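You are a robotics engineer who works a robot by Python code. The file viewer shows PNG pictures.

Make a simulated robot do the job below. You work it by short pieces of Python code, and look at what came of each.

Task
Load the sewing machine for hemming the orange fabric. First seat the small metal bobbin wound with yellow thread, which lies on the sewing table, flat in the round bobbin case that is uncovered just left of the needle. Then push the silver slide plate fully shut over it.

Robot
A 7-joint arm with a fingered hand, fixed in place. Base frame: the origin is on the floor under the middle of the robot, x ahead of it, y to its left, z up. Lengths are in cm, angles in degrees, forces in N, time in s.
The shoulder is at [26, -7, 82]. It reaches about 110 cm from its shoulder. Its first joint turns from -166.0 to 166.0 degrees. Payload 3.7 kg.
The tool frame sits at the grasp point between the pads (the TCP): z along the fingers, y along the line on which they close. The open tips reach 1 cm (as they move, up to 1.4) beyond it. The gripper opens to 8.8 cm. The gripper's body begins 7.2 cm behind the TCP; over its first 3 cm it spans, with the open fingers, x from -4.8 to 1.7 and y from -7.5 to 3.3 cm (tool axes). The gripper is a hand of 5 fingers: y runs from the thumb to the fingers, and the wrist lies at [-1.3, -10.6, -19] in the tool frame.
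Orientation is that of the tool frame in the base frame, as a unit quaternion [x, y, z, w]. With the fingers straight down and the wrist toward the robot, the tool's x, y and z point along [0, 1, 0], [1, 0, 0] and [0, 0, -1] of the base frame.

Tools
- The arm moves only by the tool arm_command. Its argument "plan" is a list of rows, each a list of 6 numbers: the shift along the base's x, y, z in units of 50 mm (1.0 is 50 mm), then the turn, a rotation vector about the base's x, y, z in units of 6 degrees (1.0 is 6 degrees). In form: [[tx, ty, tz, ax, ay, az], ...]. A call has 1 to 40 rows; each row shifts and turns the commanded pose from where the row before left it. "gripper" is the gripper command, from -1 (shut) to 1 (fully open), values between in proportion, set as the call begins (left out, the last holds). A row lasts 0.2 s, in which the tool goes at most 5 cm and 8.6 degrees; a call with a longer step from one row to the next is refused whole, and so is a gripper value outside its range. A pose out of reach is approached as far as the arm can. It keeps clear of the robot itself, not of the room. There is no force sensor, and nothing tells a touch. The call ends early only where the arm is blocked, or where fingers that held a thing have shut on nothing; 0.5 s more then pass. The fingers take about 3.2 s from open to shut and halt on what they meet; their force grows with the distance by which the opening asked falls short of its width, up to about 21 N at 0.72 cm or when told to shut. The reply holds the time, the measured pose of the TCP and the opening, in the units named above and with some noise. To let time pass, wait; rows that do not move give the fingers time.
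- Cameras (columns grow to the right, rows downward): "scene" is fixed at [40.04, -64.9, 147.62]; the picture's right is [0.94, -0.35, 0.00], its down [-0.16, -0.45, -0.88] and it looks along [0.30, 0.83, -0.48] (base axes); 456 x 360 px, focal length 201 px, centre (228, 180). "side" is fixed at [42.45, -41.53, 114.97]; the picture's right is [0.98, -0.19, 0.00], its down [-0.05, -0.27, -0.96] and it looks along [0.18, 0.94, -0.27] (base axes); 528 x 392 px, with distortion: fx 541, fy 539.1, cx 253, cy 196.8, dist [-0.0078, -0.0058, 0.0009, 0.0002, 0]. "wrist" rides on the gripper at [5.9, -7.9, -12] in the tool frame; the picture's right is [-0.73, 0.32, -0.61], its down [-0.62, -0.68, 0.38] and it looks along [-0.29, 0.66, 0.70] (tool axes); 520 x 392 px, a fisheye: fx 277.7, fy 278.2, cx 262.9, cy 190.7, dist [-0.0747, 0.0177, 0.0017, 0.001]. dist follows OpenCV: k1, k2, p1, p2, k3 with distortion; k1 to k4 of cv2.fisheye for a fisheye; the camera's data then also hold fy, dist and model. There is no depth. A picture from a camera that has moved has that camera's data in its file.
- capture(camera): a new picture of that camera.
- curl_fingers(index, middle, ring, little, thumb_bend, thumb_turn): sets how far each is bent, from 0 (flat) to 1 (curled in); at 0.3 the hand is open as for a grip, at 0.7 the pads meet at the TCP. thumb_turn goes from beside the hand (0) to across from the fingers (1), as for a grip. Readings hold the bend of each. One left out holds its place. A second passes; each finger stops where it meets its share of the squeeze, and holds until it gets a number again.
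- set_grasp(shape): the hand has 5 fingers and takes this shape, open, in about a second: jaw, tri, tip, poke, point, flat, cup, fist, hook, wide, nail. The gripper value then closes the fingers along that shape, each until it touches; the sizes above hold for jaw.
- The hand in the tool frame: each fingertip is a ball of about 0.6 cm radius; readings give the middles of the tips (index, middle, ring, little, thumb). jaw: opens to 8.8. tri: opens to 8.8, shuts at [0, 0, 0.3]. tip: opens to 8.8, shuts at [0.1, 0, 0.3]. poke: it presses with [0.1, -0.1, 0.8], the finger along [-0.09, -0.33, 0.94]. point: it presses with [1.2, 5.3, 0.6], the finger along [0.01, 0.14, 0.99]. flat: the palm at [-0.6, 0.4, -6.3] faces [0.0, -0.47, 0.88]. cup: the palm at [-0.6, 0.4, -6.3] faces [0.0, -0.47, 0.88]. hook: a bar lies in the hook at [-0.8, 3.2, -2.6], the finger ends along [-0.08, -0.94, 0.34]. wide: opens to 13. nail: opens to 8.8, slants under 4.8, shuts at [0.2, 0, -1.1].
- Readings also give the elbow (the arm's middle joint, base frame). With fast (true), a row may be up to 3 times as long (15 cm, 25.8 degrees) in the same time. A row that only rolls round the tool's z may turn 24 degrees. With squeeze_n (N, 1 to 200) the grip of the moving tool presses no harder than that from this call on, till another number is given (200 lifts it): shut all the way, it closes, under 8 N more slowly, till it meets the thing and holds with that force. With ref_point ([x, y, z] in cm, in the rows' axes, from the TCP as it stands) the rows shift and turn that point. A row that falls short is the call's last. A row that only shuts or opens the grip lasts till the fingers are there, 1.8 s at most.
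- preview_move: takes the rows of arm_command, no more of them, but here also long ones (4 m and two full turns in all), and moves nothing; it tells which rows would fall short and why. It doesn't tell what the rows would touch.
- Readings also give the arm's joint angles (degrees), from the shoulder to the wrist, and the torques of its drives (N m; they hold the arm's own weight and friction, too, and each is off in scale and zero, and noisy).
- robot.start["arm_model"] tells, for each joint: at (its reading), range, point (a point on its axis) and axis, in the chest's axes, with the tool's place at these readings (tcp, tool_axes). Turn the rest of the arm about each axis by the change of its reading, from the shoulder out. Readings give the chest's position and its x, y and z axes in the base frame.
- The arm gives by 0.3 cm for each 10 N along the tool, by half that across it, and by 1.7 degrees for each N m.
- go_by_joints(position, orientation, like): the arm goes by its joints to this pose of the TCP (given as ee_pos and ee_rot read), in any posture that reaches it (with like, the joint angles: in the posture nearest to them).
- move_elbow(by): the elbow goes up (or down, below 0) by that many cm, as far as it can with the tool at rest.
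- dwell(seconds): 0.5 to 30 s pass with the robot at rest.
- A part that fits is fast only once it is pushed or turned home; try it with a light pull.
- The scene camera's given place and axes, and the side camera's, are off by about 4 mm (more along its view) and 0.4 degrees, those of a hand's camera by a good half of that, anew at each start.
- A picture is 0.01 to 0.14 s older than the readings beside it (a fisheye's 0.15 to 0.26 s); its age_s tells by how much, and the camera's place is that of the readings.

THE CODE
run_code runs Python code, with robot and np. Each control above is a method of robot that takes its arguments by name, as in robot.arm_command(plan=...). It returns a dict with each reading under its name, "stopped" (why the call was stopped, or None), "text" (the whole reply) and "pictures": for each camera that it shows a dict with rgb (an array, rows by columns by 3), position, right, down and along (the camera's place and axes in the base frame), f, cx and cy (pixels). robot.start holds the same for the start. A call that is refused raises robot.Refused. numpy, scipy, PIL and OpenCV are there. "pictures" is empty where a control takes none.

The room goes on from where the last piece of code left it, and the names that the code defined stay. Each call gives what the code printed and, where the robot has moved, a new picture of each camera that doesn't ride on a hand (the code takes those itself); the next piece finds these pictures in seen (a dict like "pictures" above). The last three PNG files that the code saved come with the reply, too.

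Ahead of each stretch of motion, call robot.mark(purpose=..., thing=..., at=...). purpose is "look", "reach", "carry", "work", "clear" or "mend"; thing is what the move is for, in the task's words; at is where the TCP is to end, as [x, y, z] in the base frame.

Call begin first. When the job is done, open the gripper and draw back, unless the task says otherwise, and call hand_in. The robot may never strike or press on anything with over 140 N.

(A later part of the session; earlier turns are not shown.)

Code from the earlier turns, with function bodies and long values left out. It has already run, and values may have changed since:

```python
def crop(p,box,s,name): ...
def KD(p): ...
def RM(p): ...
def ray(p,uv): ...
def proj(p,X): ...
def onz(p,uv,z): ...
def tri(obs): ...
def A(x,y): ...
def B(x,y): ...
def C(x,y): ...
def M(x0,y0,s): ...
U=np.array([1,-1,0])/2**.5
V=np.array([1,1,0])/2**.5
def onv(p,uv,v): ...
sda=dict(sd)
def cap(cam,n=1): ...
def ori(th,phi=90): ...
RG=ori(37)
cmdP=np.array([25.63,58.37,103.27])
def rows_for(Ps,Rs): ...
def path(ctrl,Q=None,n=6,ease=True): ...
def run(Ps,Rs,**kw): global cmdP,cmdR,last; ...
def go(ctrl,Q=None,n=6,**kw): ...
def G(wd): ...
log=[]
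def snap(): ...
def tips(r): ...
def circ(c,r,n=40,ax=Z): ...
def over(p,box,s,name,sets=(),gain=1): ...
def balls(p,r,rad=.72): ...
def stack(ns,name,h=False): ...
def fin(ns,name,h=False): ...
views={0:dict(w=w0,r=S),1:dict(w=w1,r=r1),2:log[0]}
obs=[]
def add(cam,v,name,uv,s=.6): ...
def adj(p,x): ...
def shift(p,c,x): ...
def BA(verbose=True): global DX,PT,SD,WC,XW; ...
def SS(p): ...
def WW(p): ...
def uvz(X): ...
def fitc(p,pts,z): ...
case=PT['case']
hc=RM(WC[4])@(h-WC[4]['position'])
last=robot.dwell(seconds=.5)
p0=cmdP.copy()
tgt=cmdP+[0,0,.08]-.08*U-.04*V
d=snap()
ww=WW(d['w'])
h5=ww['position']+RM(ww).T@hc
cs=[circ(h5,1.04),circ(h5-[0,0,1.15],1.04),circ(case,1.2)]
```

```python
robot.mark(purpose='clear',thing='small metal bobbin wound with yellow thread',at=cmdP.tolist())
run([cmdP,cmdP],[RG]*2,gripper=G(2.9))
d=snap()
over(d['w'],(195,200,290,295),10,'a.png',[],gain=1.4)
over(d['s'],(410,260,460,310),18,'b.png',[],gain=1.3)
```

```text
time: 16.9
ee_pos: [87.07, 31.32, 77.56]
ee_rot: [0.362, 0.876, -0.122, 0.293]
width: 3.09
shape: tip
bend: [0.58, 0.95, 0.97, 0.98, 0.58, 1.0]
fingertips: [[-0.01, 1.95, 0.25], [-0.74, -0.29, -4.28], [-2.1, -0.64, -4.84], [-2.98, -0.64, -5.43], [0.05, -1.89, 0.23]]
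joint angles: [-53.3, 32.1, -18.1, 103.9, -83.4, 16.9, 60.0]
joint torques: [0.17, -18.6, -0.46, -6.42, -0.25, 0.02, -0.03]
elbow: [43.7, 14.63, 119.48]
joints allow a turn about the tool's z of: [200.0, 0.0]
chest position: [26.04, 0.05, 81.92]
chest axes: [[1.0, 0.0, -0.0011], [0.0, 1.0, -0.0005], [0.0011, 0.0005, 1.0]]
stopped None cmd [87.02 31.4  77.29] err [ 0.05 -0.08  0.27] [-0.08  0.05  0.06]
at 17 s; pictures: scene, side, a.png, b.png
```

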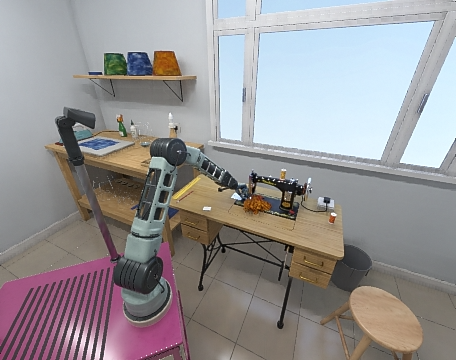

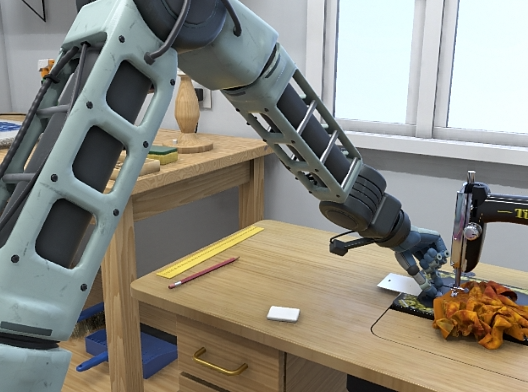

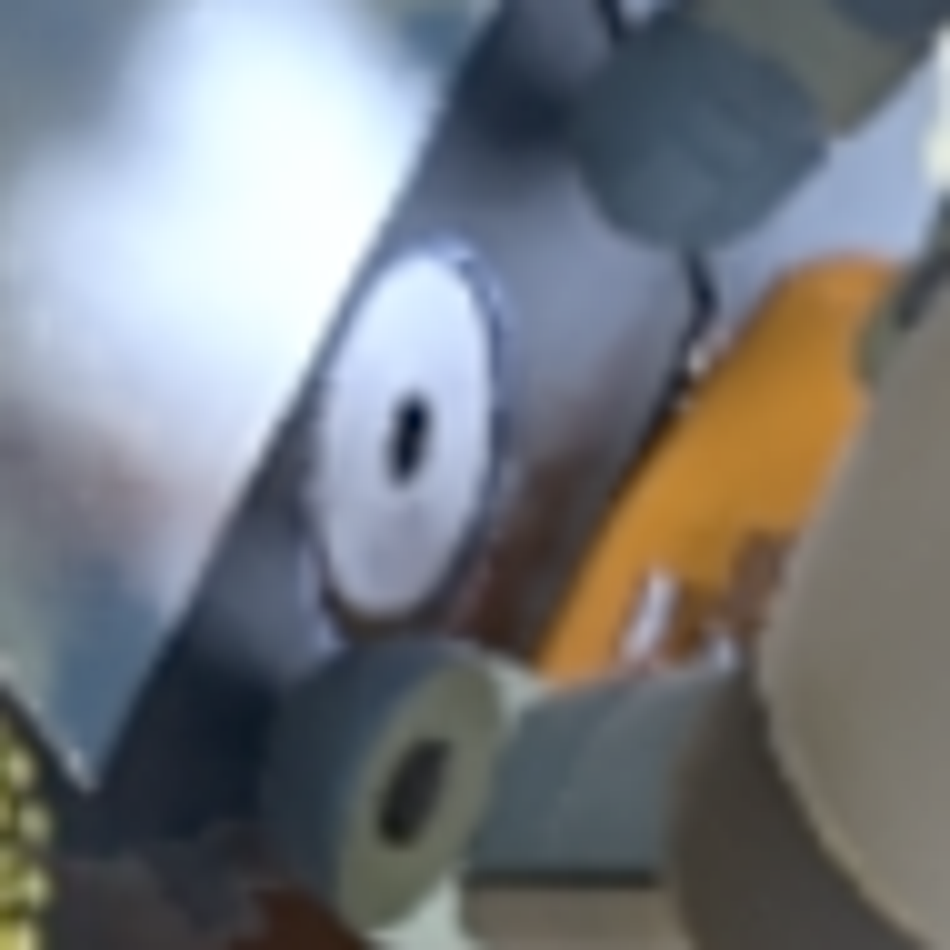

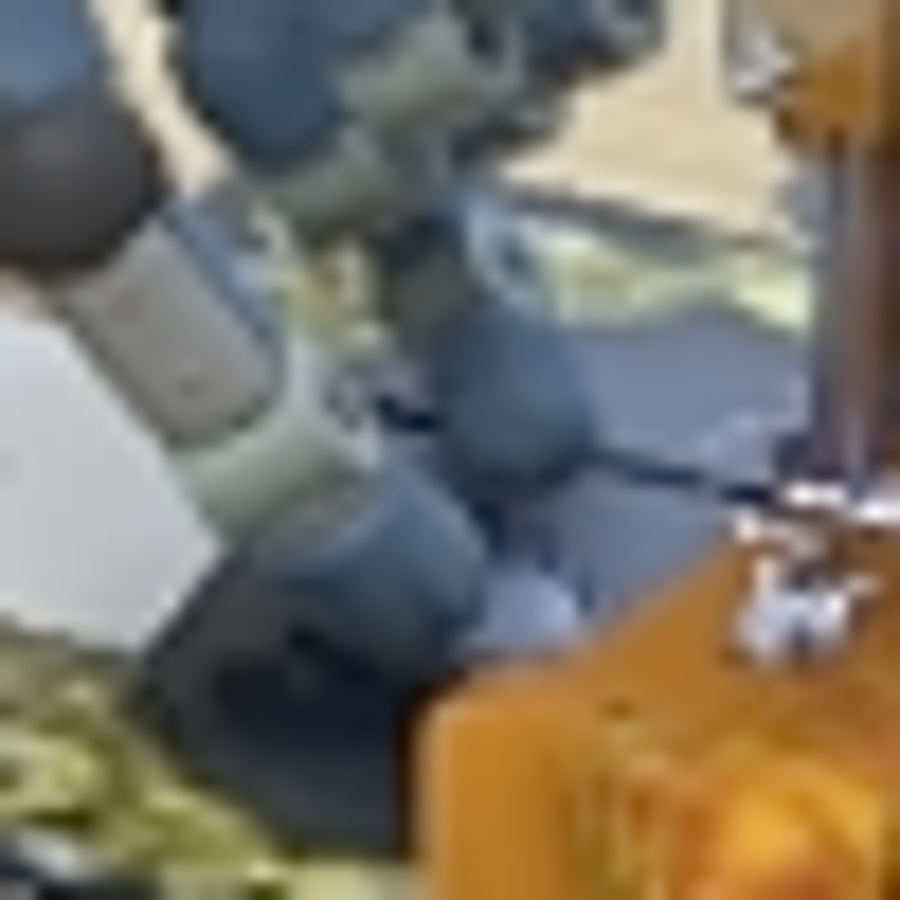

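```python
ww=WW(d['w']);m=M(195,200,10);wseat=ww
for z in (76.55,76.65,76.8):
    print(z,'end',[uvz(onz(ww,m(*q),z)-case) for q in [(708,305),(685,375),(640,440),(615,480)]],'hole',uvz(onz(ww,m(409,437),z)-case),'pl3',uvz(onz(ww,m(88,797),z)-case))
m=M(110,95,5);w5=WW(views[5]['w'])
print('bed foot',[uvz(onz(w5,m(*q),75.97)-case) for q in [(0,1020),(120,830),(238,660),(600,175),(715,30)]])
print('bed top',[uvz(onz(w5,m(*q),76.7)-case) for q in [(625,240),(680,180),(290,715)]])
ln=lambda u,z:[case+u*U+v*V+[0,0,z-case[2]] for v in np.linspace(-6,6,25)]
over(ww,(100,80,300,330),4,'a.png',[ln(-4.7,76),ln(-4.7,76.8),ln(2.1,76.8)],gain=1.6)
over(SS(sda),(370,265,450,320),12,'b.png',[ln(-4.7,76),ln(-4.7,76.8),ln(2.1,76.8)],gain=1.3)
```

```text
76.55 end [array([2.73, 3.32, 0.01]), array([2.82, 2.76, 0.01]), array([2.56, 1.99, 0.01]), array([2.45, 1.57, 0.01])] hole [-0.18 -0.05  0.01] pl3 [-1.41 -3.21  0.01]
76.65 end [array([2.52, 3.16, 0.11]), array([2.61, 2.61, 0.11]), array([2.36, 1.86, 0.11]), array([2.25, 1.44, 0.11])] hole [-0.35 -0.15  0.11] pl3 [-1.56 -3.27  0.11]
76.8 end [array([2.2 , 2.93, 0.26]), array([2.3 , 2.39, 0.26]), array([2.05, 1.65, 0.26]), array([1.94, 1.25, 0.26])] hole [-0.6  -0.31  0.26] pl3 [-1.79 -3.37  0.26]
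bed foot [array([-4.89, -6.73, -0.57]), array([-4.85, -4.85, -0.57]), array([-4.78, -3.  , -0.57]), array([-4.71,  4.44, -0.57]), array([-4.75,  8.21, -0.57])]
bed top [array([-4.48,  3.42,  0.16]), array([-4.32,  4.92,  0.16]), array([-4.64, -3.31,  0.16])]
at 17 s; pictures: a.png, b.png
```

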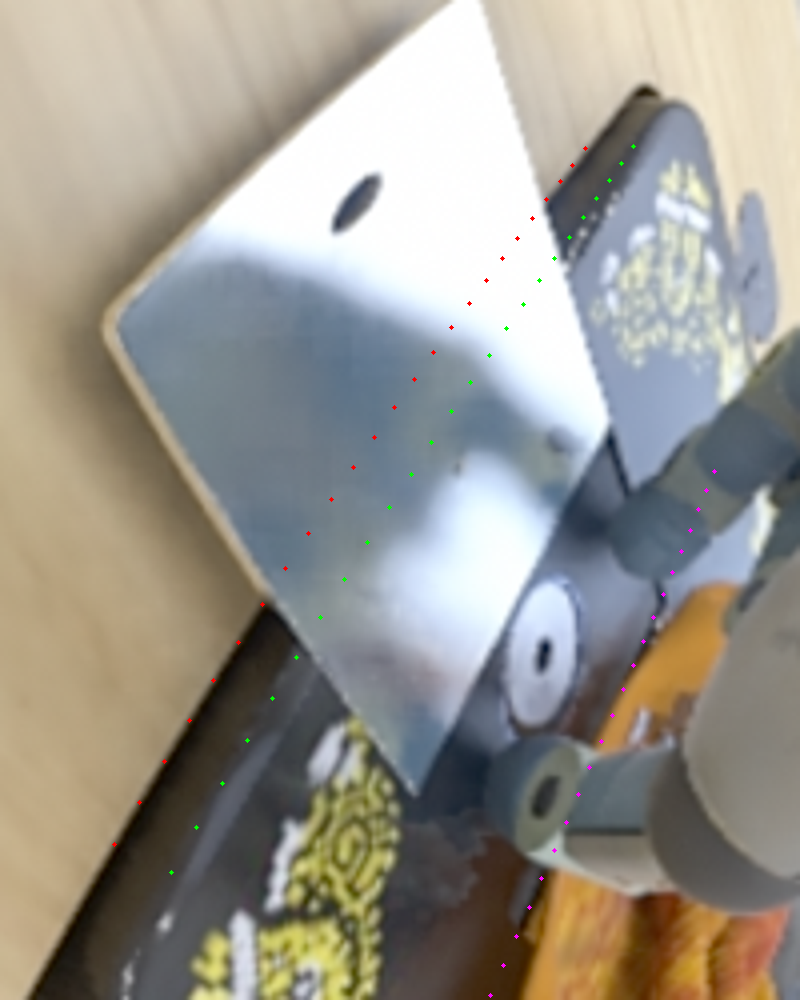

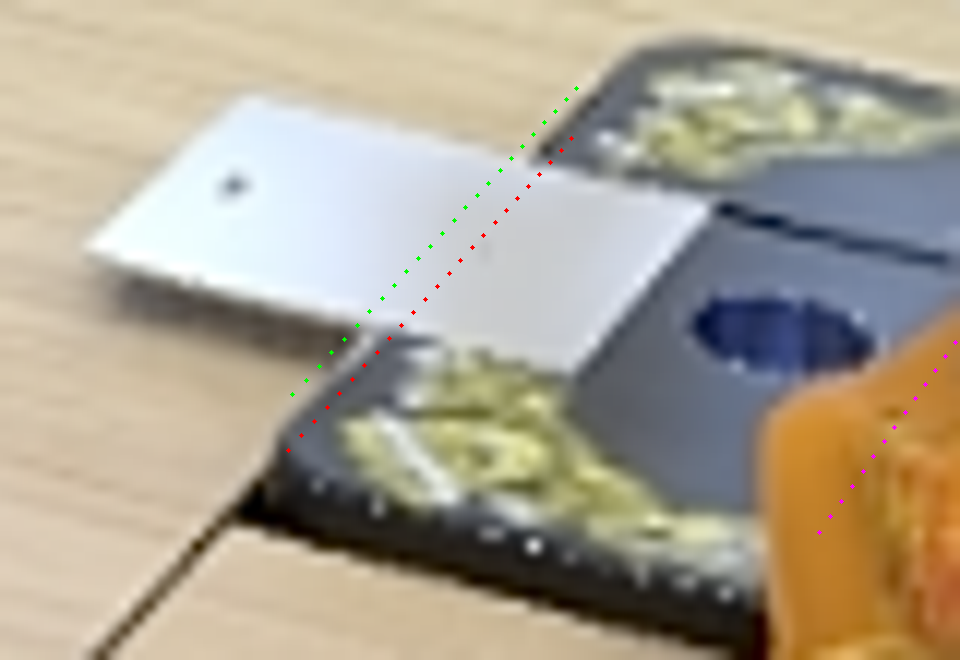

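```python
base=cmdP.copy();base[2]=77.05
pre=base-9.9*U
robot.mark(purpose='reach',thing='silver slide plate',at=pre.tolist())
Ps,Rs=path([cmdP+[0,0,3.3]-.2*U,pre+[0,0,3.3]-.9*U,pre],RG,9)
run(Ps,Rs)
d=snap();print([uvz(t-case) for t in tips(d['r'])[[0,4]]])
over(d['w'],(170,150,350,330),5,'a.png',[],gain=1.3)
over(d['s'],(355,245,465,320),9,'b.png',[],gain=1.2)
```

```text
time: 19.3
ee_pos: [80.1, 38.35, 77.14]
ee_rot: [0.362, 0.877, -0.123, 0.293]
width: 2.75
shape: tip
bend: [0.56, 0.93, 0.95, 0.96, 0.58, 1.0]
fingertips: [[0.1, 2.11, 0.26], [-0.74, -0.26, -3.92], [-2.16, -0.67, -4.74], [-3.09, -0.78, -5.21], [0.0, -2.04, 0.27]]
joint angles: [-59.9, 31.9, -14.3, 104.1, -78.6, 25.4, 60.8]
joint torques: [0.46, -19.9, -0.27, -7.14, -0.27, 0.24, -0.26]
elbow: [40.85, 16.61, 119.46]
joints allow a turn about the tool's z of: [190.0, -200.0]
chest position: [26.04, 0.06, 81.92]
chest axes: [[1.0, 0.0, -0.0011], [0.0, 1.0, -0.0006], [0.0011, 0.0006, 1.0]]
stopped None cmd [80.02 38.4  77.05] err [ 0.08 -0.05  0.09] [-0.17  0.12  0.07]
[array([-10.08,   2.28,   0.32]), array([-9.99, -1.87,  0.39])]
at 19 s; pictures: scene, side, a.png, b.png
```

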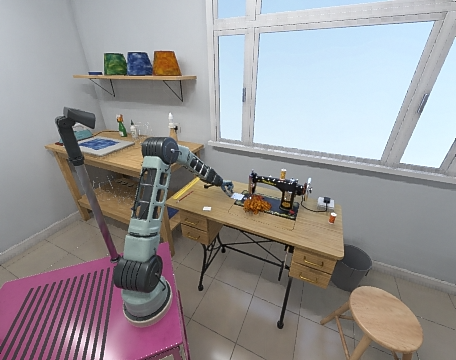

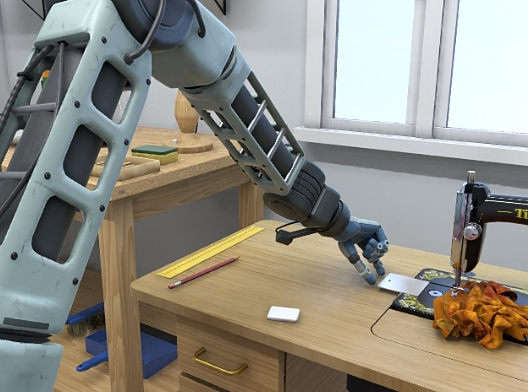

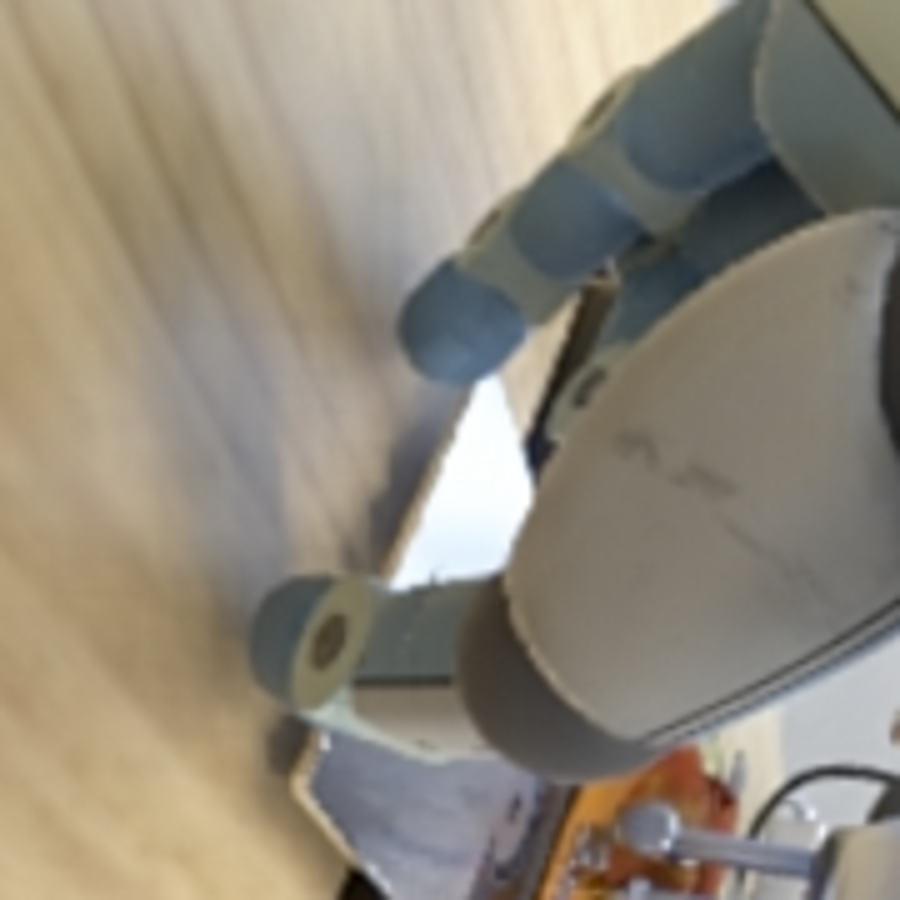

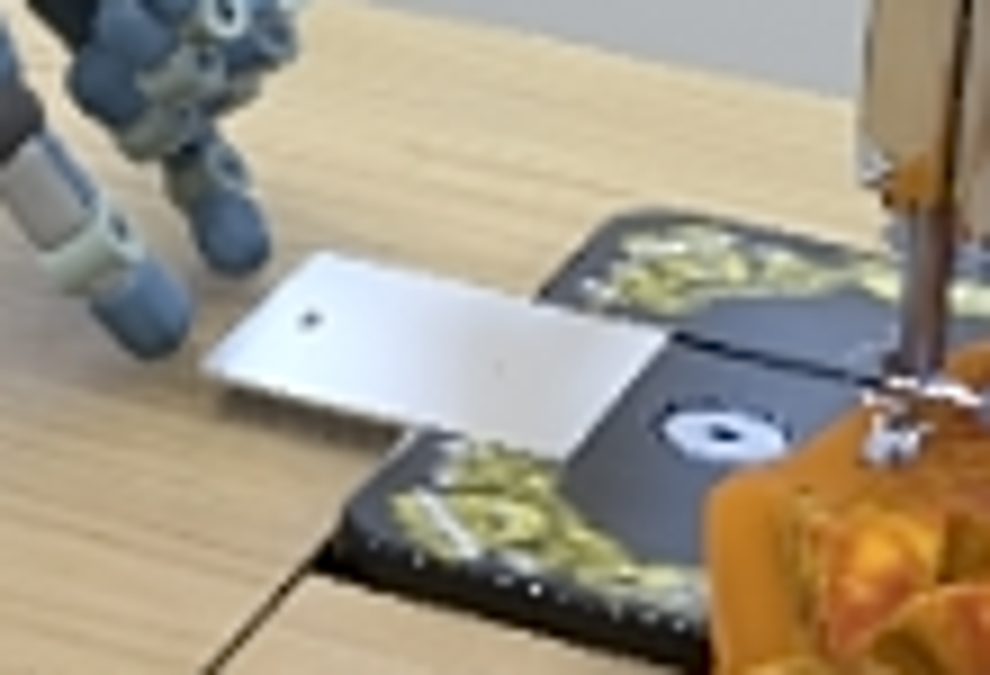

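```python
tgt=cmdP+4.85*U+[0,0,.1]-.1*V
robot.mark(purpose='work',thing='silver slide plate',at=tgt.tolist())
Ps,Rs=path([tgt],RG,10)
run(Ps+[tgt],Rs+[RG])
d=snap();print([uvz(t-case) for t in tips(d['r'])[[0,4]]])
shut=np.array([PT['pl%d'%i]+3.95*U for i in range(6)])
over(WW(d['w']),(170,150,350,330),5,'a.png',[shut],gain=1.3)
over(SS(d['s']),(375,245,475,320),10,'b.png',[shut],gain=1.2)
```

```text
time: 21.9
ee_pos: [83.44, 34.89, 77.4]
ee_rot: [0.362, 0.877, -0.123, 0.293]
width: 2.89
shape: tip
bend: [0.56, 0.93, 0.95, 0.96, 0.57, 1.0]
fingertips: [[0.0, 2.11, 0.41], [-0.74, -0.26, -3.92], [-2.16, -0.67, -4.74], [-3.09, -0.78, -5.21], [0.01, -2.1, 0.15]]
joint angles: [-56.6, 31.7, -16.0, 104.5, -81.2, 21.3, 60.5]
joint torques: [0.04, -18.35, -2.21, -6.77, -0.21, 0.29, -0.23]
elbow: [42.18, 15.77, 119.48]
joints allow a turn about the tool's z of: [200.0, -200.0]
chest position: [26.04, 0.06, 81.92]
chest axes: [[1.0, 0.0, -0.001], [0.0, 1.0, -0.0006], [0.001, 0.0006, 1.0]]
stopped None cmd [83.37 34.9  77.15] err [ 0.07 -0.01  0.25] [-0.17  0.12  0.07]
[array([-5.1 ,  2.19,  0.52]), array([-5.26, -2.02,  0.74])]
at 22 s; pictures: scene, side, a.png, b.png
```

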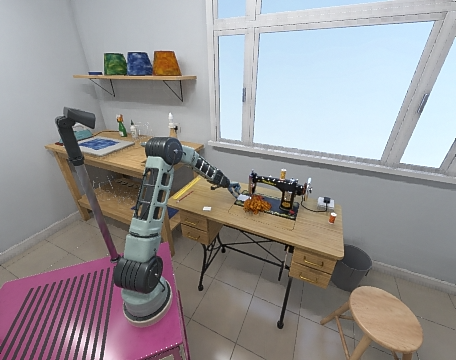

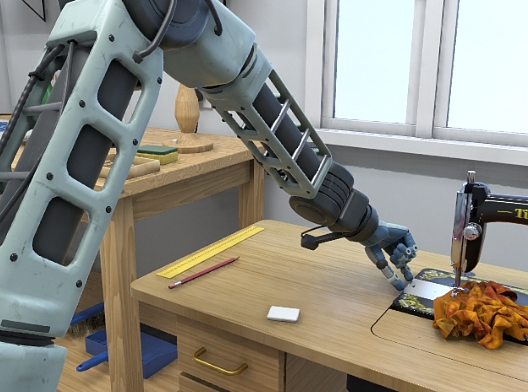

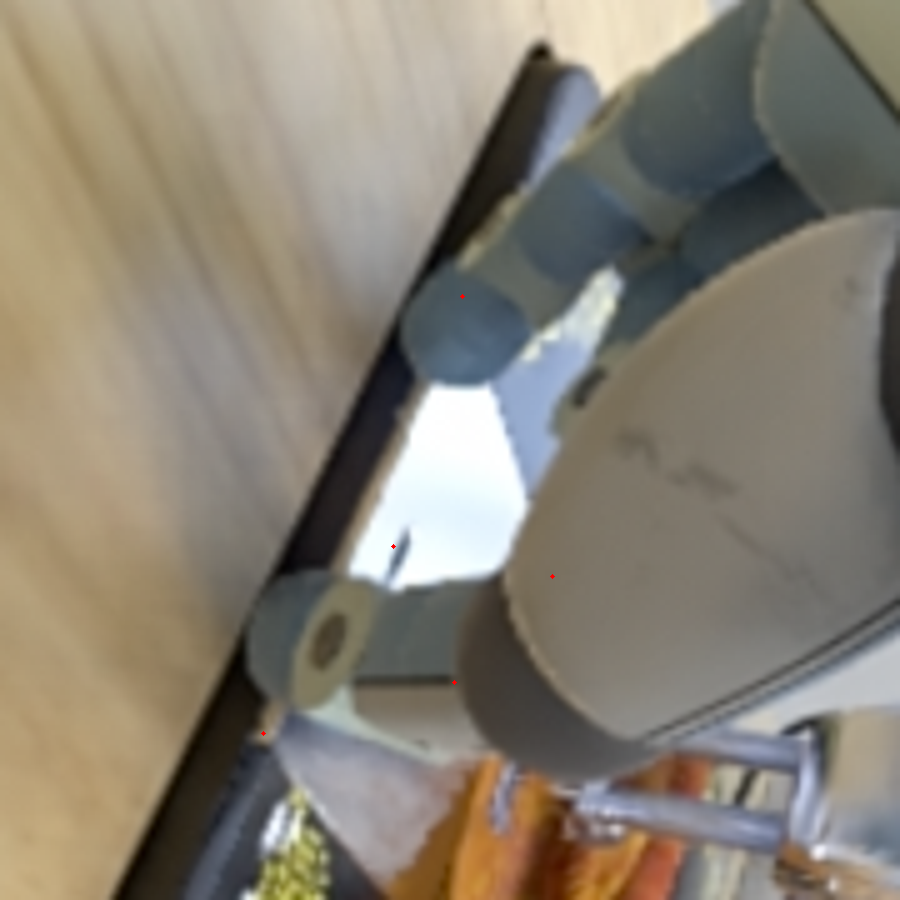

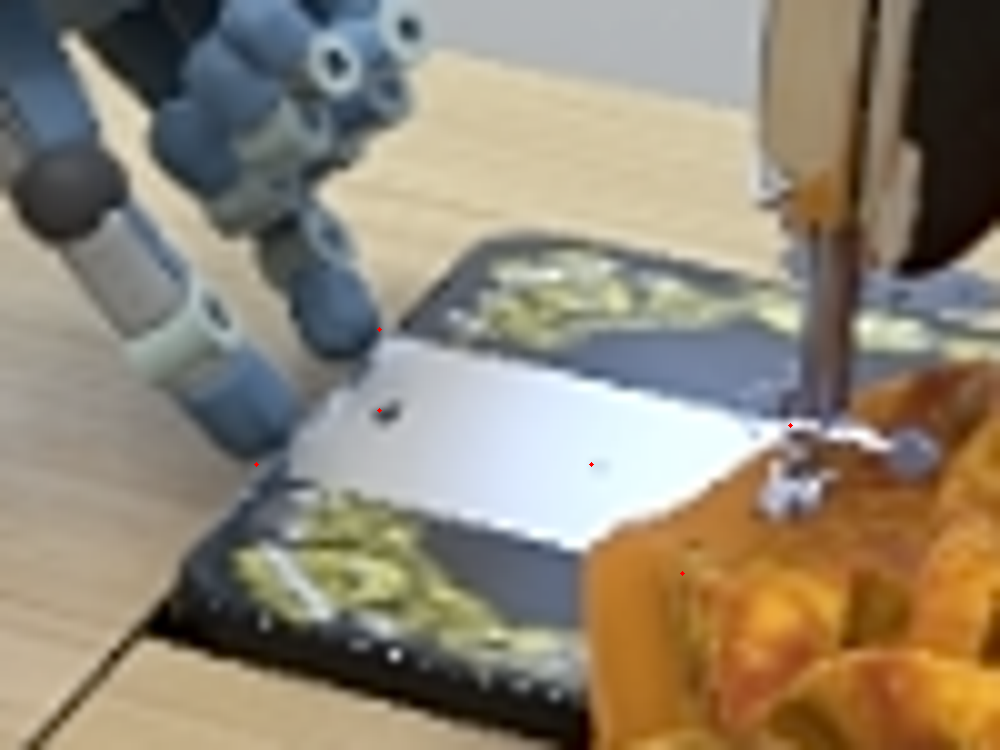

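```python
before=cap('side',10)
tgt=cmdP+.25*U-[0,0,.03]
robot.mark(purpose='work',thing='silver slide plate',at=tgt.tolist())
run([tgt,tgt],[RG]*2)
d=snap();after=cap('side',10)
shut=np.array([PT['pl%d'%i]+4.1*U for i in range(6)])
over(WW(d['w']),(170,150,350,330),5,'a.png',[shut],gain=1.3)
over(SS(before),(395,270,470,305),14,'t1.png',[shut[:4]]);over(SS(after),(395,270,470,305),14,'t2.png',[shut[:4]]);fin(['t1.png','t2.png'],'b.png')
def cen(p,uv,h=3):
    x,y=int(round(uv[0])),int(round(uv[1]));g=np.asarray(p['rgb'],float).mean(2)[y-h:y+h+1,x-h:x+h+1];k=np.clip(np.median(g)-g-12,0,None)
    yy,xx=np.mgrid[y-h:y+h+1,x-h:x+h+1];return (xx*k).sum()/k.sum(),(yy*k).sum()/k.sum()
q=proj(SD,shut[4])[0]
print([uvz(onz(SD,c,76.81)-case) for c in (cen(sda,proj(SD,PT['pl4'])[0],2),cen(before,q,2),cen(after,q,2))])
```

```text
time: 22.5
ee_pos: [83.46, 34.83, 77.5]
ee_rot: [0.36, 0.877, -0.123, 0.293]
width: 2.76
shape: tip
bend: [0.56, 0.93, 0.95, 0.96, 0.58, 1.0]
fingertips: [[-0.02, 2.02, 0.36], [-0.74, -0.26, -3.92], [-2.16, -0.67, -4.74], [-3.09, -0.78, -5.21], [0.01, -2.05, 0.28]]
joint angles: [-56.5, 31.6, -16.1, 104.5, -81.4, 21.1, 60.6]
joint torques: [1.52, -18.44, -2.21, -6.24, -0.26, 0.54, -0.19]
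elbow: [42.54, 15.78, 119.53]
joints allow a turn about the tool's z of: [200.0, -10.0]
chest position: [26.03, 0.06, 81.92]
chest axes: [[1.0, 0.0001, -0.001], [-0.0001, 1.0, -0.0006], [0.001, 0.0006, 1.0]]
stopped None cmd [83.55 34.73 77.12] err [-0.09  0.1   0.38] [-0.24  0.15  0.27]
[array([-7.62, -0.16,  0.27]), array([-3.52, -0.11,  0.27]), array([-3.48, -0.12,  0.27])]
at 23 s; pictures: scene, side, a.png, b.png
```

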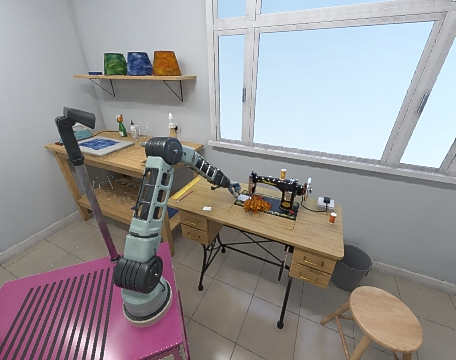

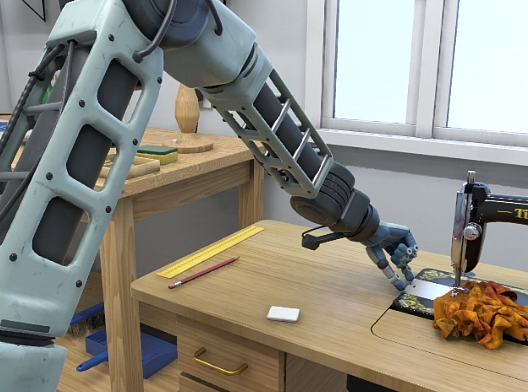

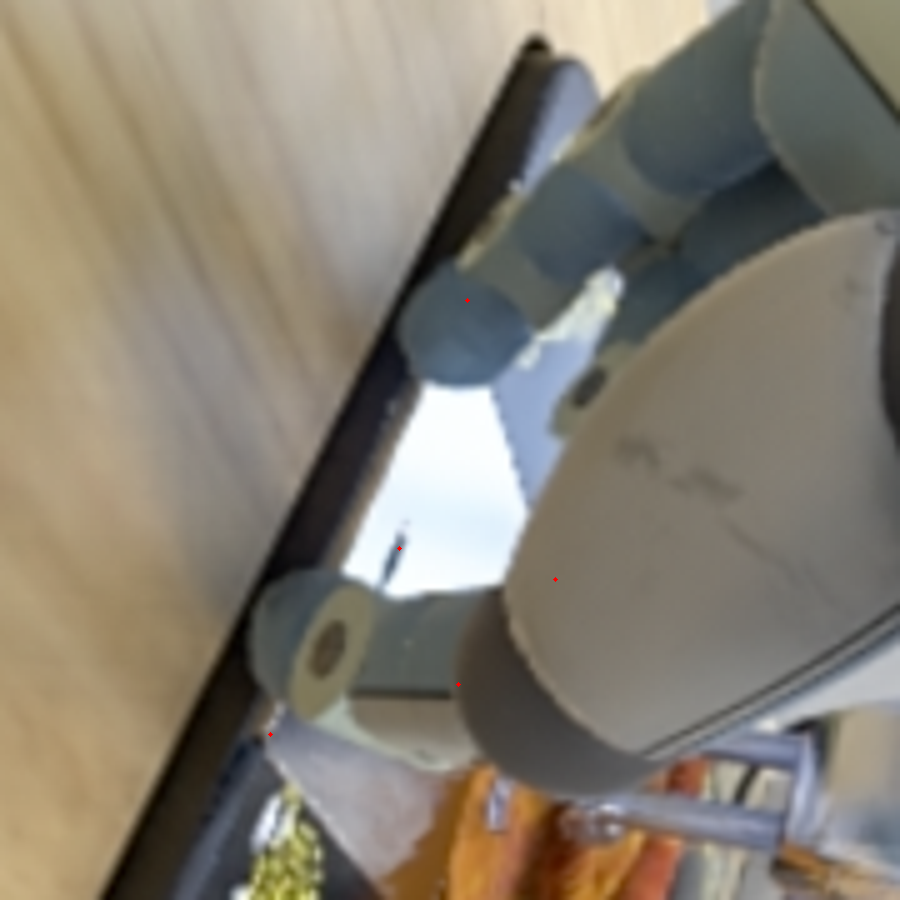

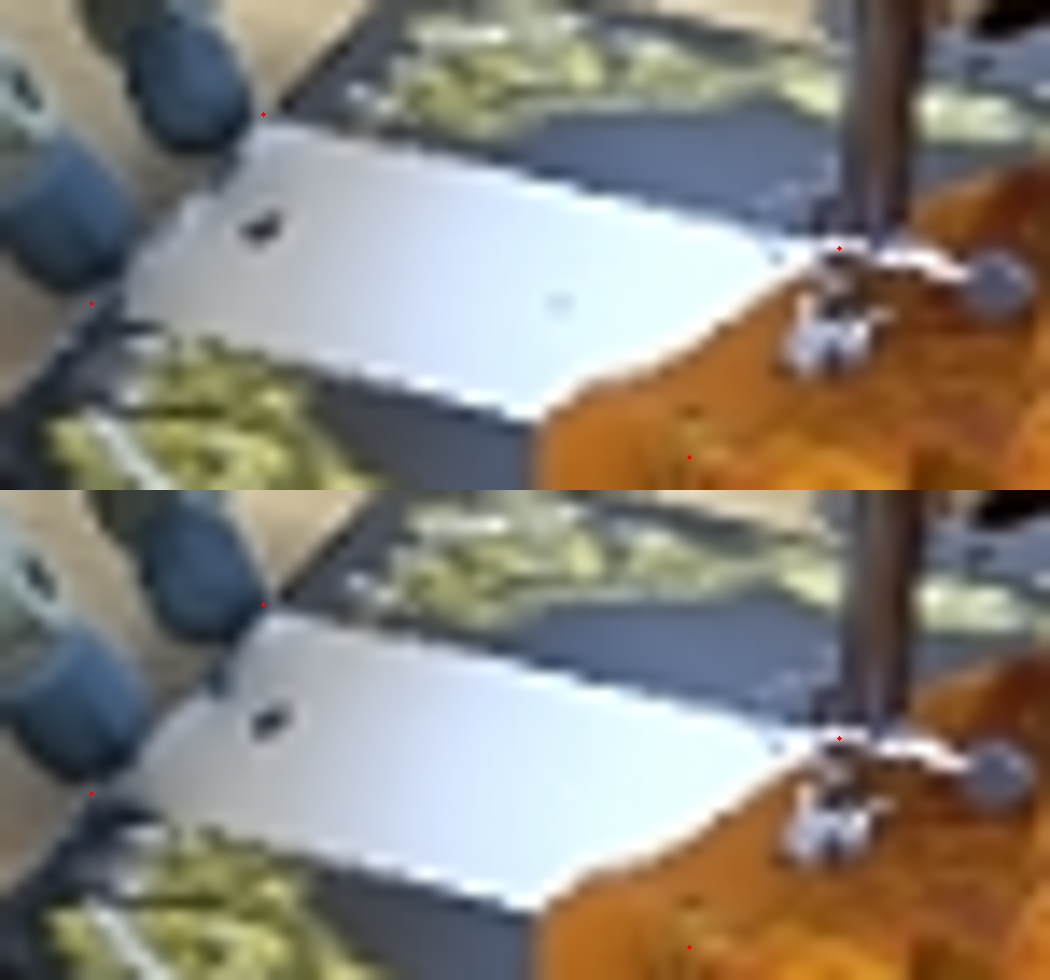

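```python
over(wseat,(235,175,290,265),12,'a.png',[ln(2.3,76.8),ln(2.3,76.55),ln(-1.84,76.81)],gain=1.3)
over(d['w'],(205,270,255,320),16,'b.png',[],gain=1.6)
over(d['w'],(225,210,280,275),14,'c.png',[],gain=1.8)
```

```text
at 23 s; pictures: a.png, b.png, c.png
```

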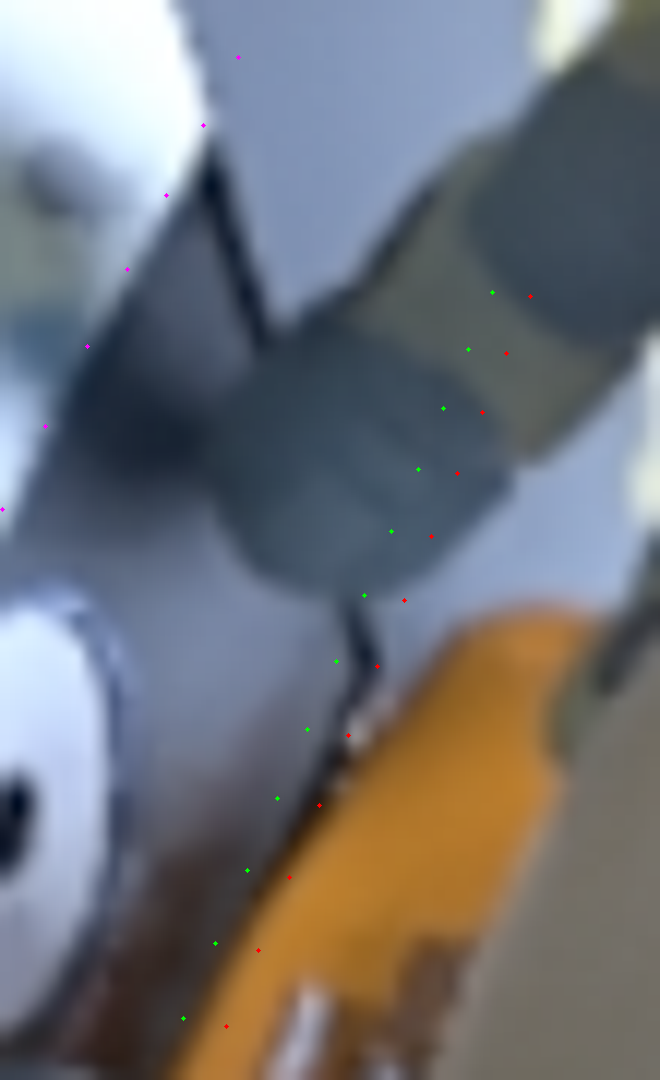

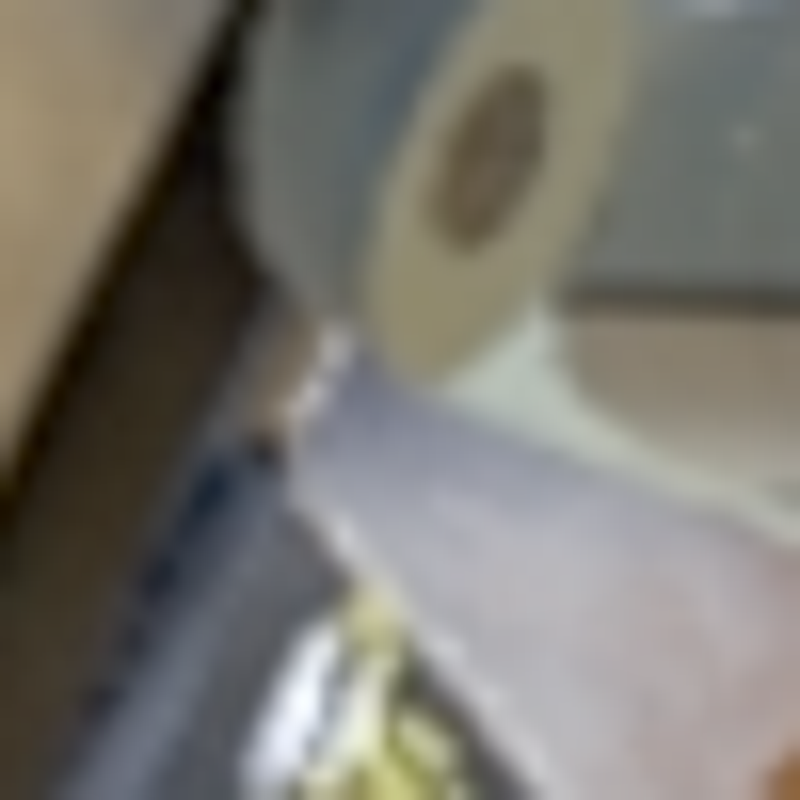

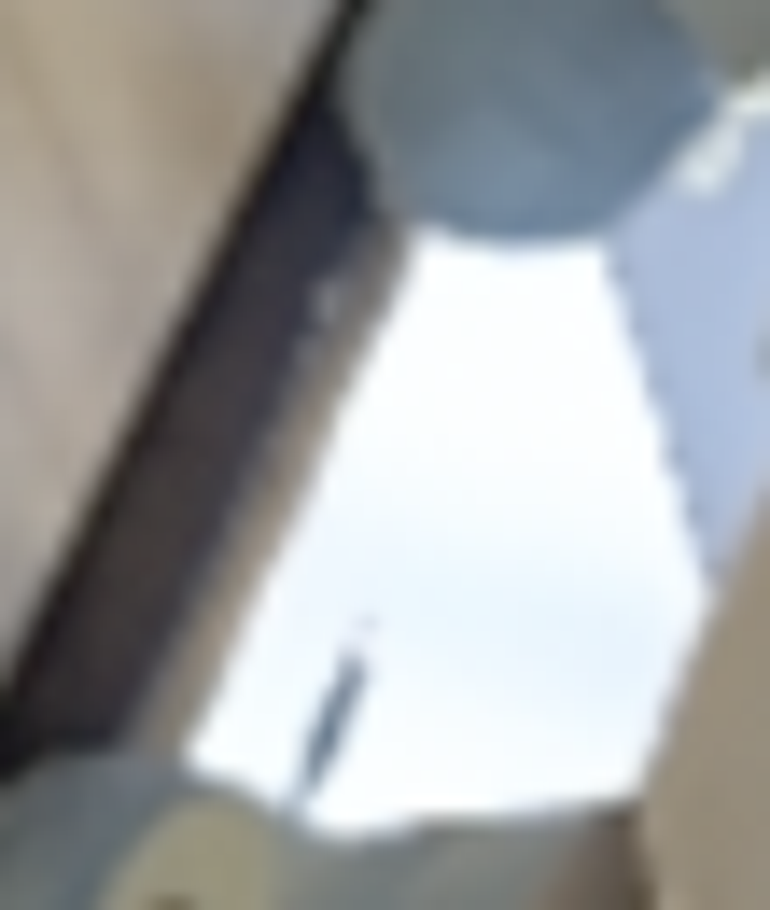

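```python
iseat=[i for i,l in enumerate(log) if abs(l['r']['time']-16.9)<.1][0]
views[6]=log[iseat]
m=M(110,95,5)
for n,q in dict(pl0=(48,313),pl2=(685,438),pl3=(432,903),pl4=(355,167),pl5=(487,493)).items(): add('w',5,n,m(*q),.6)
m=M(100,80,4);m12=M(235,175,12)
for n,q in dict(pl0=m(112,325),pl2=m12(219,128),pl3=M(195,200,10)(88,800),pl4=m(357,203),pl5=m(458,467)).items(): add('w',6,n,q,.6)
obs[:]=[o for o in obs if not(o[0]=='w' and o[1]==2 and o[2]=='pl2')]
BA(False);c2=PT['case']
for n in ['pl0','pl1','pl2','pl3','pl4']:print(n,uvz(PT[n]-c2))
def onV(p,q,v):
    o,dd=ray(p,q);return uvz(o+dd*((c2@V+v-o@V)/(dd@V))-c2)
v2=uvz(PT['pl2']-c2)[1]
for dv in (0,.05,.1):
    print(dv,'corner top',onV(WC[6],m12(386,674),v2+dv),'bottom',onV(WC[6],m12(356,668),v2+dv),'wall',onV(WC[6],m12(258,265),v2+dv),onV(WC[6],m12(222,265),v2+dv))
print('travel',uvz(onz(SD,cen(after,q0:=proj(SD,PT['pl4']+4.15*U)[0],2),PT['pl4'][2])-onz(SD,cen(sda,proj(SD,PT['pl4'])[0],2),PT['pl4'][2])))
mm=M(395,270,14)
print([uvz(onz(SD,q,PT['pl4'][2])-PT['pl4']) for q in (mm(262,229),mm(270,231))])
```

```text
w 2 T0 [2.7  3.09]
w 3 T0 [-3.93  2.44]
w 3 T4 [-1.77 -3.58]
s 3 T4 [-0.18 -1.03]
side [-0.02 -0.1   0.28 -0.12  0.36 -0.21] wrist [ 0.11  0.06  0.37 -0.1   0.13 -0.05] cost 19.362577844091046
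pl0 [-8.57 -3.22  0.28]
pl1 [-8.61  3.11  0.27]
pl2 [-1.82  3.16  0.28]
pl3 [-1.85 -3.28  0.27]
pl4 [-7.6  -0.08  0.28]
0 corner top [2.4  3.16 0.24] bottom [2.38 3.16 0.06] wall [-0.88  3.16  0.27] [-0.85  3.16  0.06]
0.05 corner top [2.46 3.21 0.21] bottom [2.44 3.21 0.03] wall [-0.82  3.21  0.23] [-0.8   3.21  0.03]
0.1 corner top [2.53 3.26 0.18] bottom [ 2.51  3.26 -0.  ] wall [-0.77  3.26  0.2 ] [-0.75  3.26 -0.01]
travel [4.2  0.02 0.  ]
[array([ 4.1 , -0.08,  0.  ]), array([ 4.19, -0.08,  0.  ])]
at 23 s; pictures: none, as the robot has not moved
```

```python
tgt=cmdP+.3*U
robot.mark(purpose='work',thing='silver slide plate',at=tgt.tolist())
run([tgt,tgt],[RG]*2)
d=snap();after2=cap('side',10)
over(WW(d['w']),(170,150,350,330),5,'a.png',[],gain=1.3)
over(SS(after),(395,270,470,305),14,'t1.png');over(SS(after2),(395,270,470,305),14,'t2.png');fin(['t1.png','t2.png'],'b.png')
def travel(p): return uvz(onz(SD,cen(p,q0,2),PT['pl4'][2])-onz(SD,cen(sda,proj(SD,PT['pl4'])[0],2),PT['pl4'][2]))
print(travel(after),travel(after2))
```

```text
time: 23.4
ee_pos: [83.6, 34.68, 77.49]
ee_rot: [0.362, 0.877, -0.123, 0.292]
width: 2.96
shape: tip
bend: [0.56, 0.93, 0.95, 0.96, 0.57, 1.0]
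fingertips: [[0.11, 2.05, 0.29], [-0.74, -0.26, -3.92], [-2.16, -0.67, -4.74], [-3.09, -0.78, -5.21], [0.05, -2.05, 0.26]]
joint angles: [-56.4, 31.6, -16.1, 104.5, -81.4, 21.0, 60.5]
joint torques: [2.79, -15.83, -4.39, -5.4, -0.1, 0.84, -0.48]
elbow: [42.53, 15.65, 119.83]
joints allow a turn about the tool's z of: [200.0, -10.0]
chest position: [26.02, 0.07, 81.93]
chest axes: [[1.0, 0.0, -0.0008], [0.0, 1.0, -0.0006], [0.0008, 0.0006, 1.0]]
stopped None cmd [83.76 34.52 77.12] err [-0.16  0.16  0.37] [-0.13  0.22  0.06]
[4.2  0.02 0.  ] [4.16 0.08 0.  ]
at 23 s; pictures: scene, side, a.png, b.png
```

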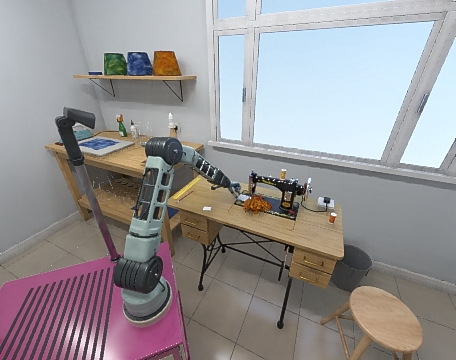

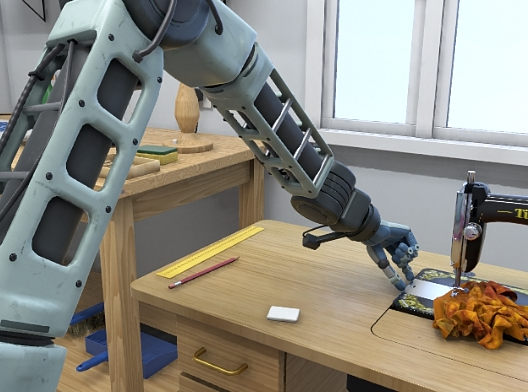

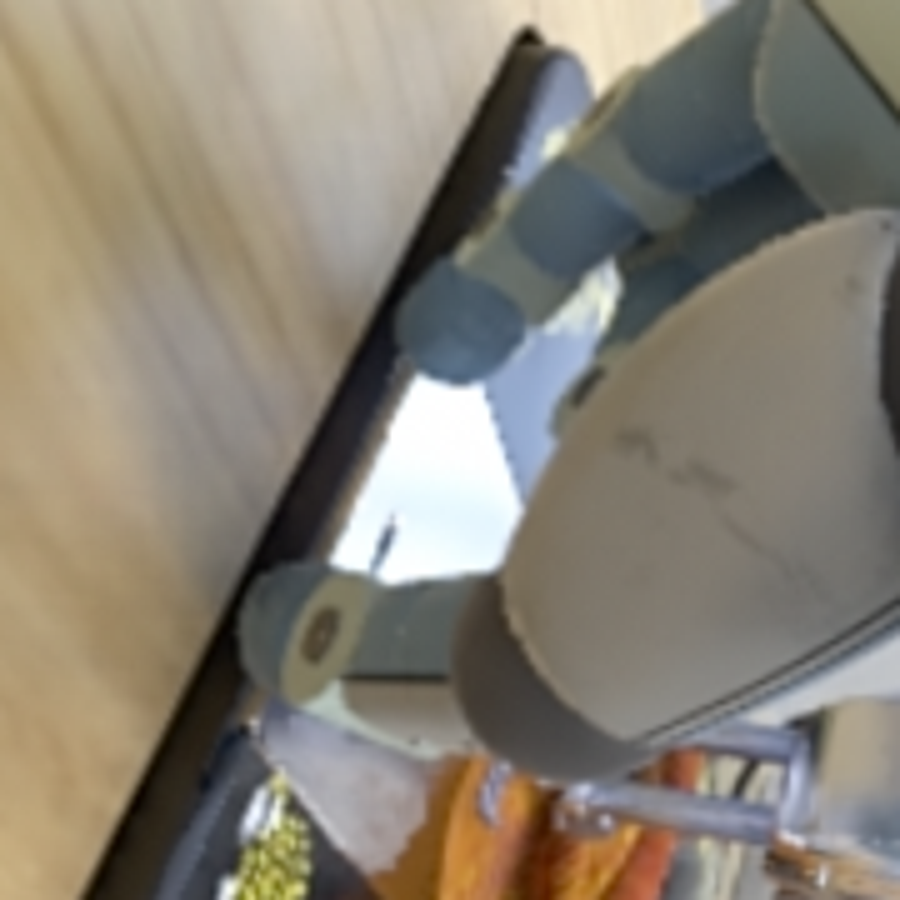

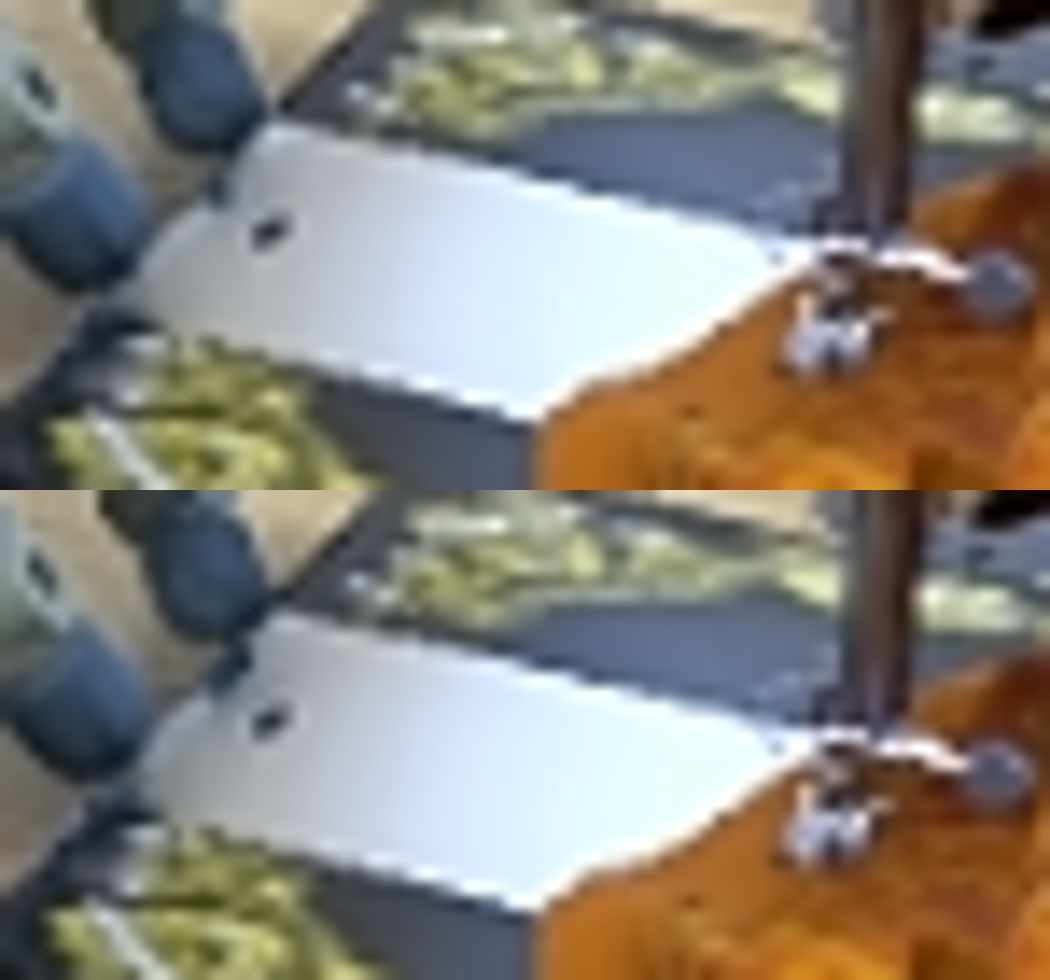

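```python
tgt=cmdP-5.5*U+[0,0,11]
robot.mark(purpose='clear',thing='silver slide plate',at=tgt.tolist())
Ps,Rs=path([cmdP-4.5*U+[0,0,1.5],tgt],RG,8)
run(Ps+[tgt],Rs+[RG],gripper=1)
d=snap();after3=cap('side',10);print(travel(after3))
ww=WW(cap('wrist',10));c=proj(ww,case-U)[0].astype(int)
over(ww,(c[0]-55,c[1]-55,c[0]+55,c[1]+55),9,'a.png',[np.array([PT['pl%d'%i]+4.2*U for i in range(5)])],gain=1.1)
crop(after3,(250,160,528,392),4,'b.png')
```

```text
time: 25.4
ee_pos: [79.86, 38.31, 88.29]
ee_rot: [0.362, 0.876, -0.123, 0.293]
width: 8.61
shape: tip
bend: [0.3, 0.93, 0.95, 0.96, 0.09, 0.97]
fingertips: [[-0.03, 4.89, 0.2], [-0.74, -0.26, -3.92], [-2.16, -0.67, -4.74], [-3.09, -0.78, -5.21], [-0.03, -5.03, 0.08]]
joint angles: [-54.5, 23.7, -6.9, 98.9, -62.3, 32.9, 38.3]
joint torques: [-0.1, -17.68, 0.53, -8.11, -0.5, -0.15, -0.1]
elbow: [39.54, 11.1, 123.14]
joints allow a turn about the tool's z of: [180.0, -150.0]
chest position: [26.03, 0.05, 81.92]
chest axes: [[1.0, 0.0, -0.001], [0.0, 1.0, -0.0005], [0.001, 0.0005, 1.0]]
stopped None cmd [79.87 38.4  88.12] err [-0.01 -0.09  0.17] [-0.18  0.09  0.03]
[4.22 0.01 0.  ]
at 25 s; pictures: scene, side, a.png, b.png
```

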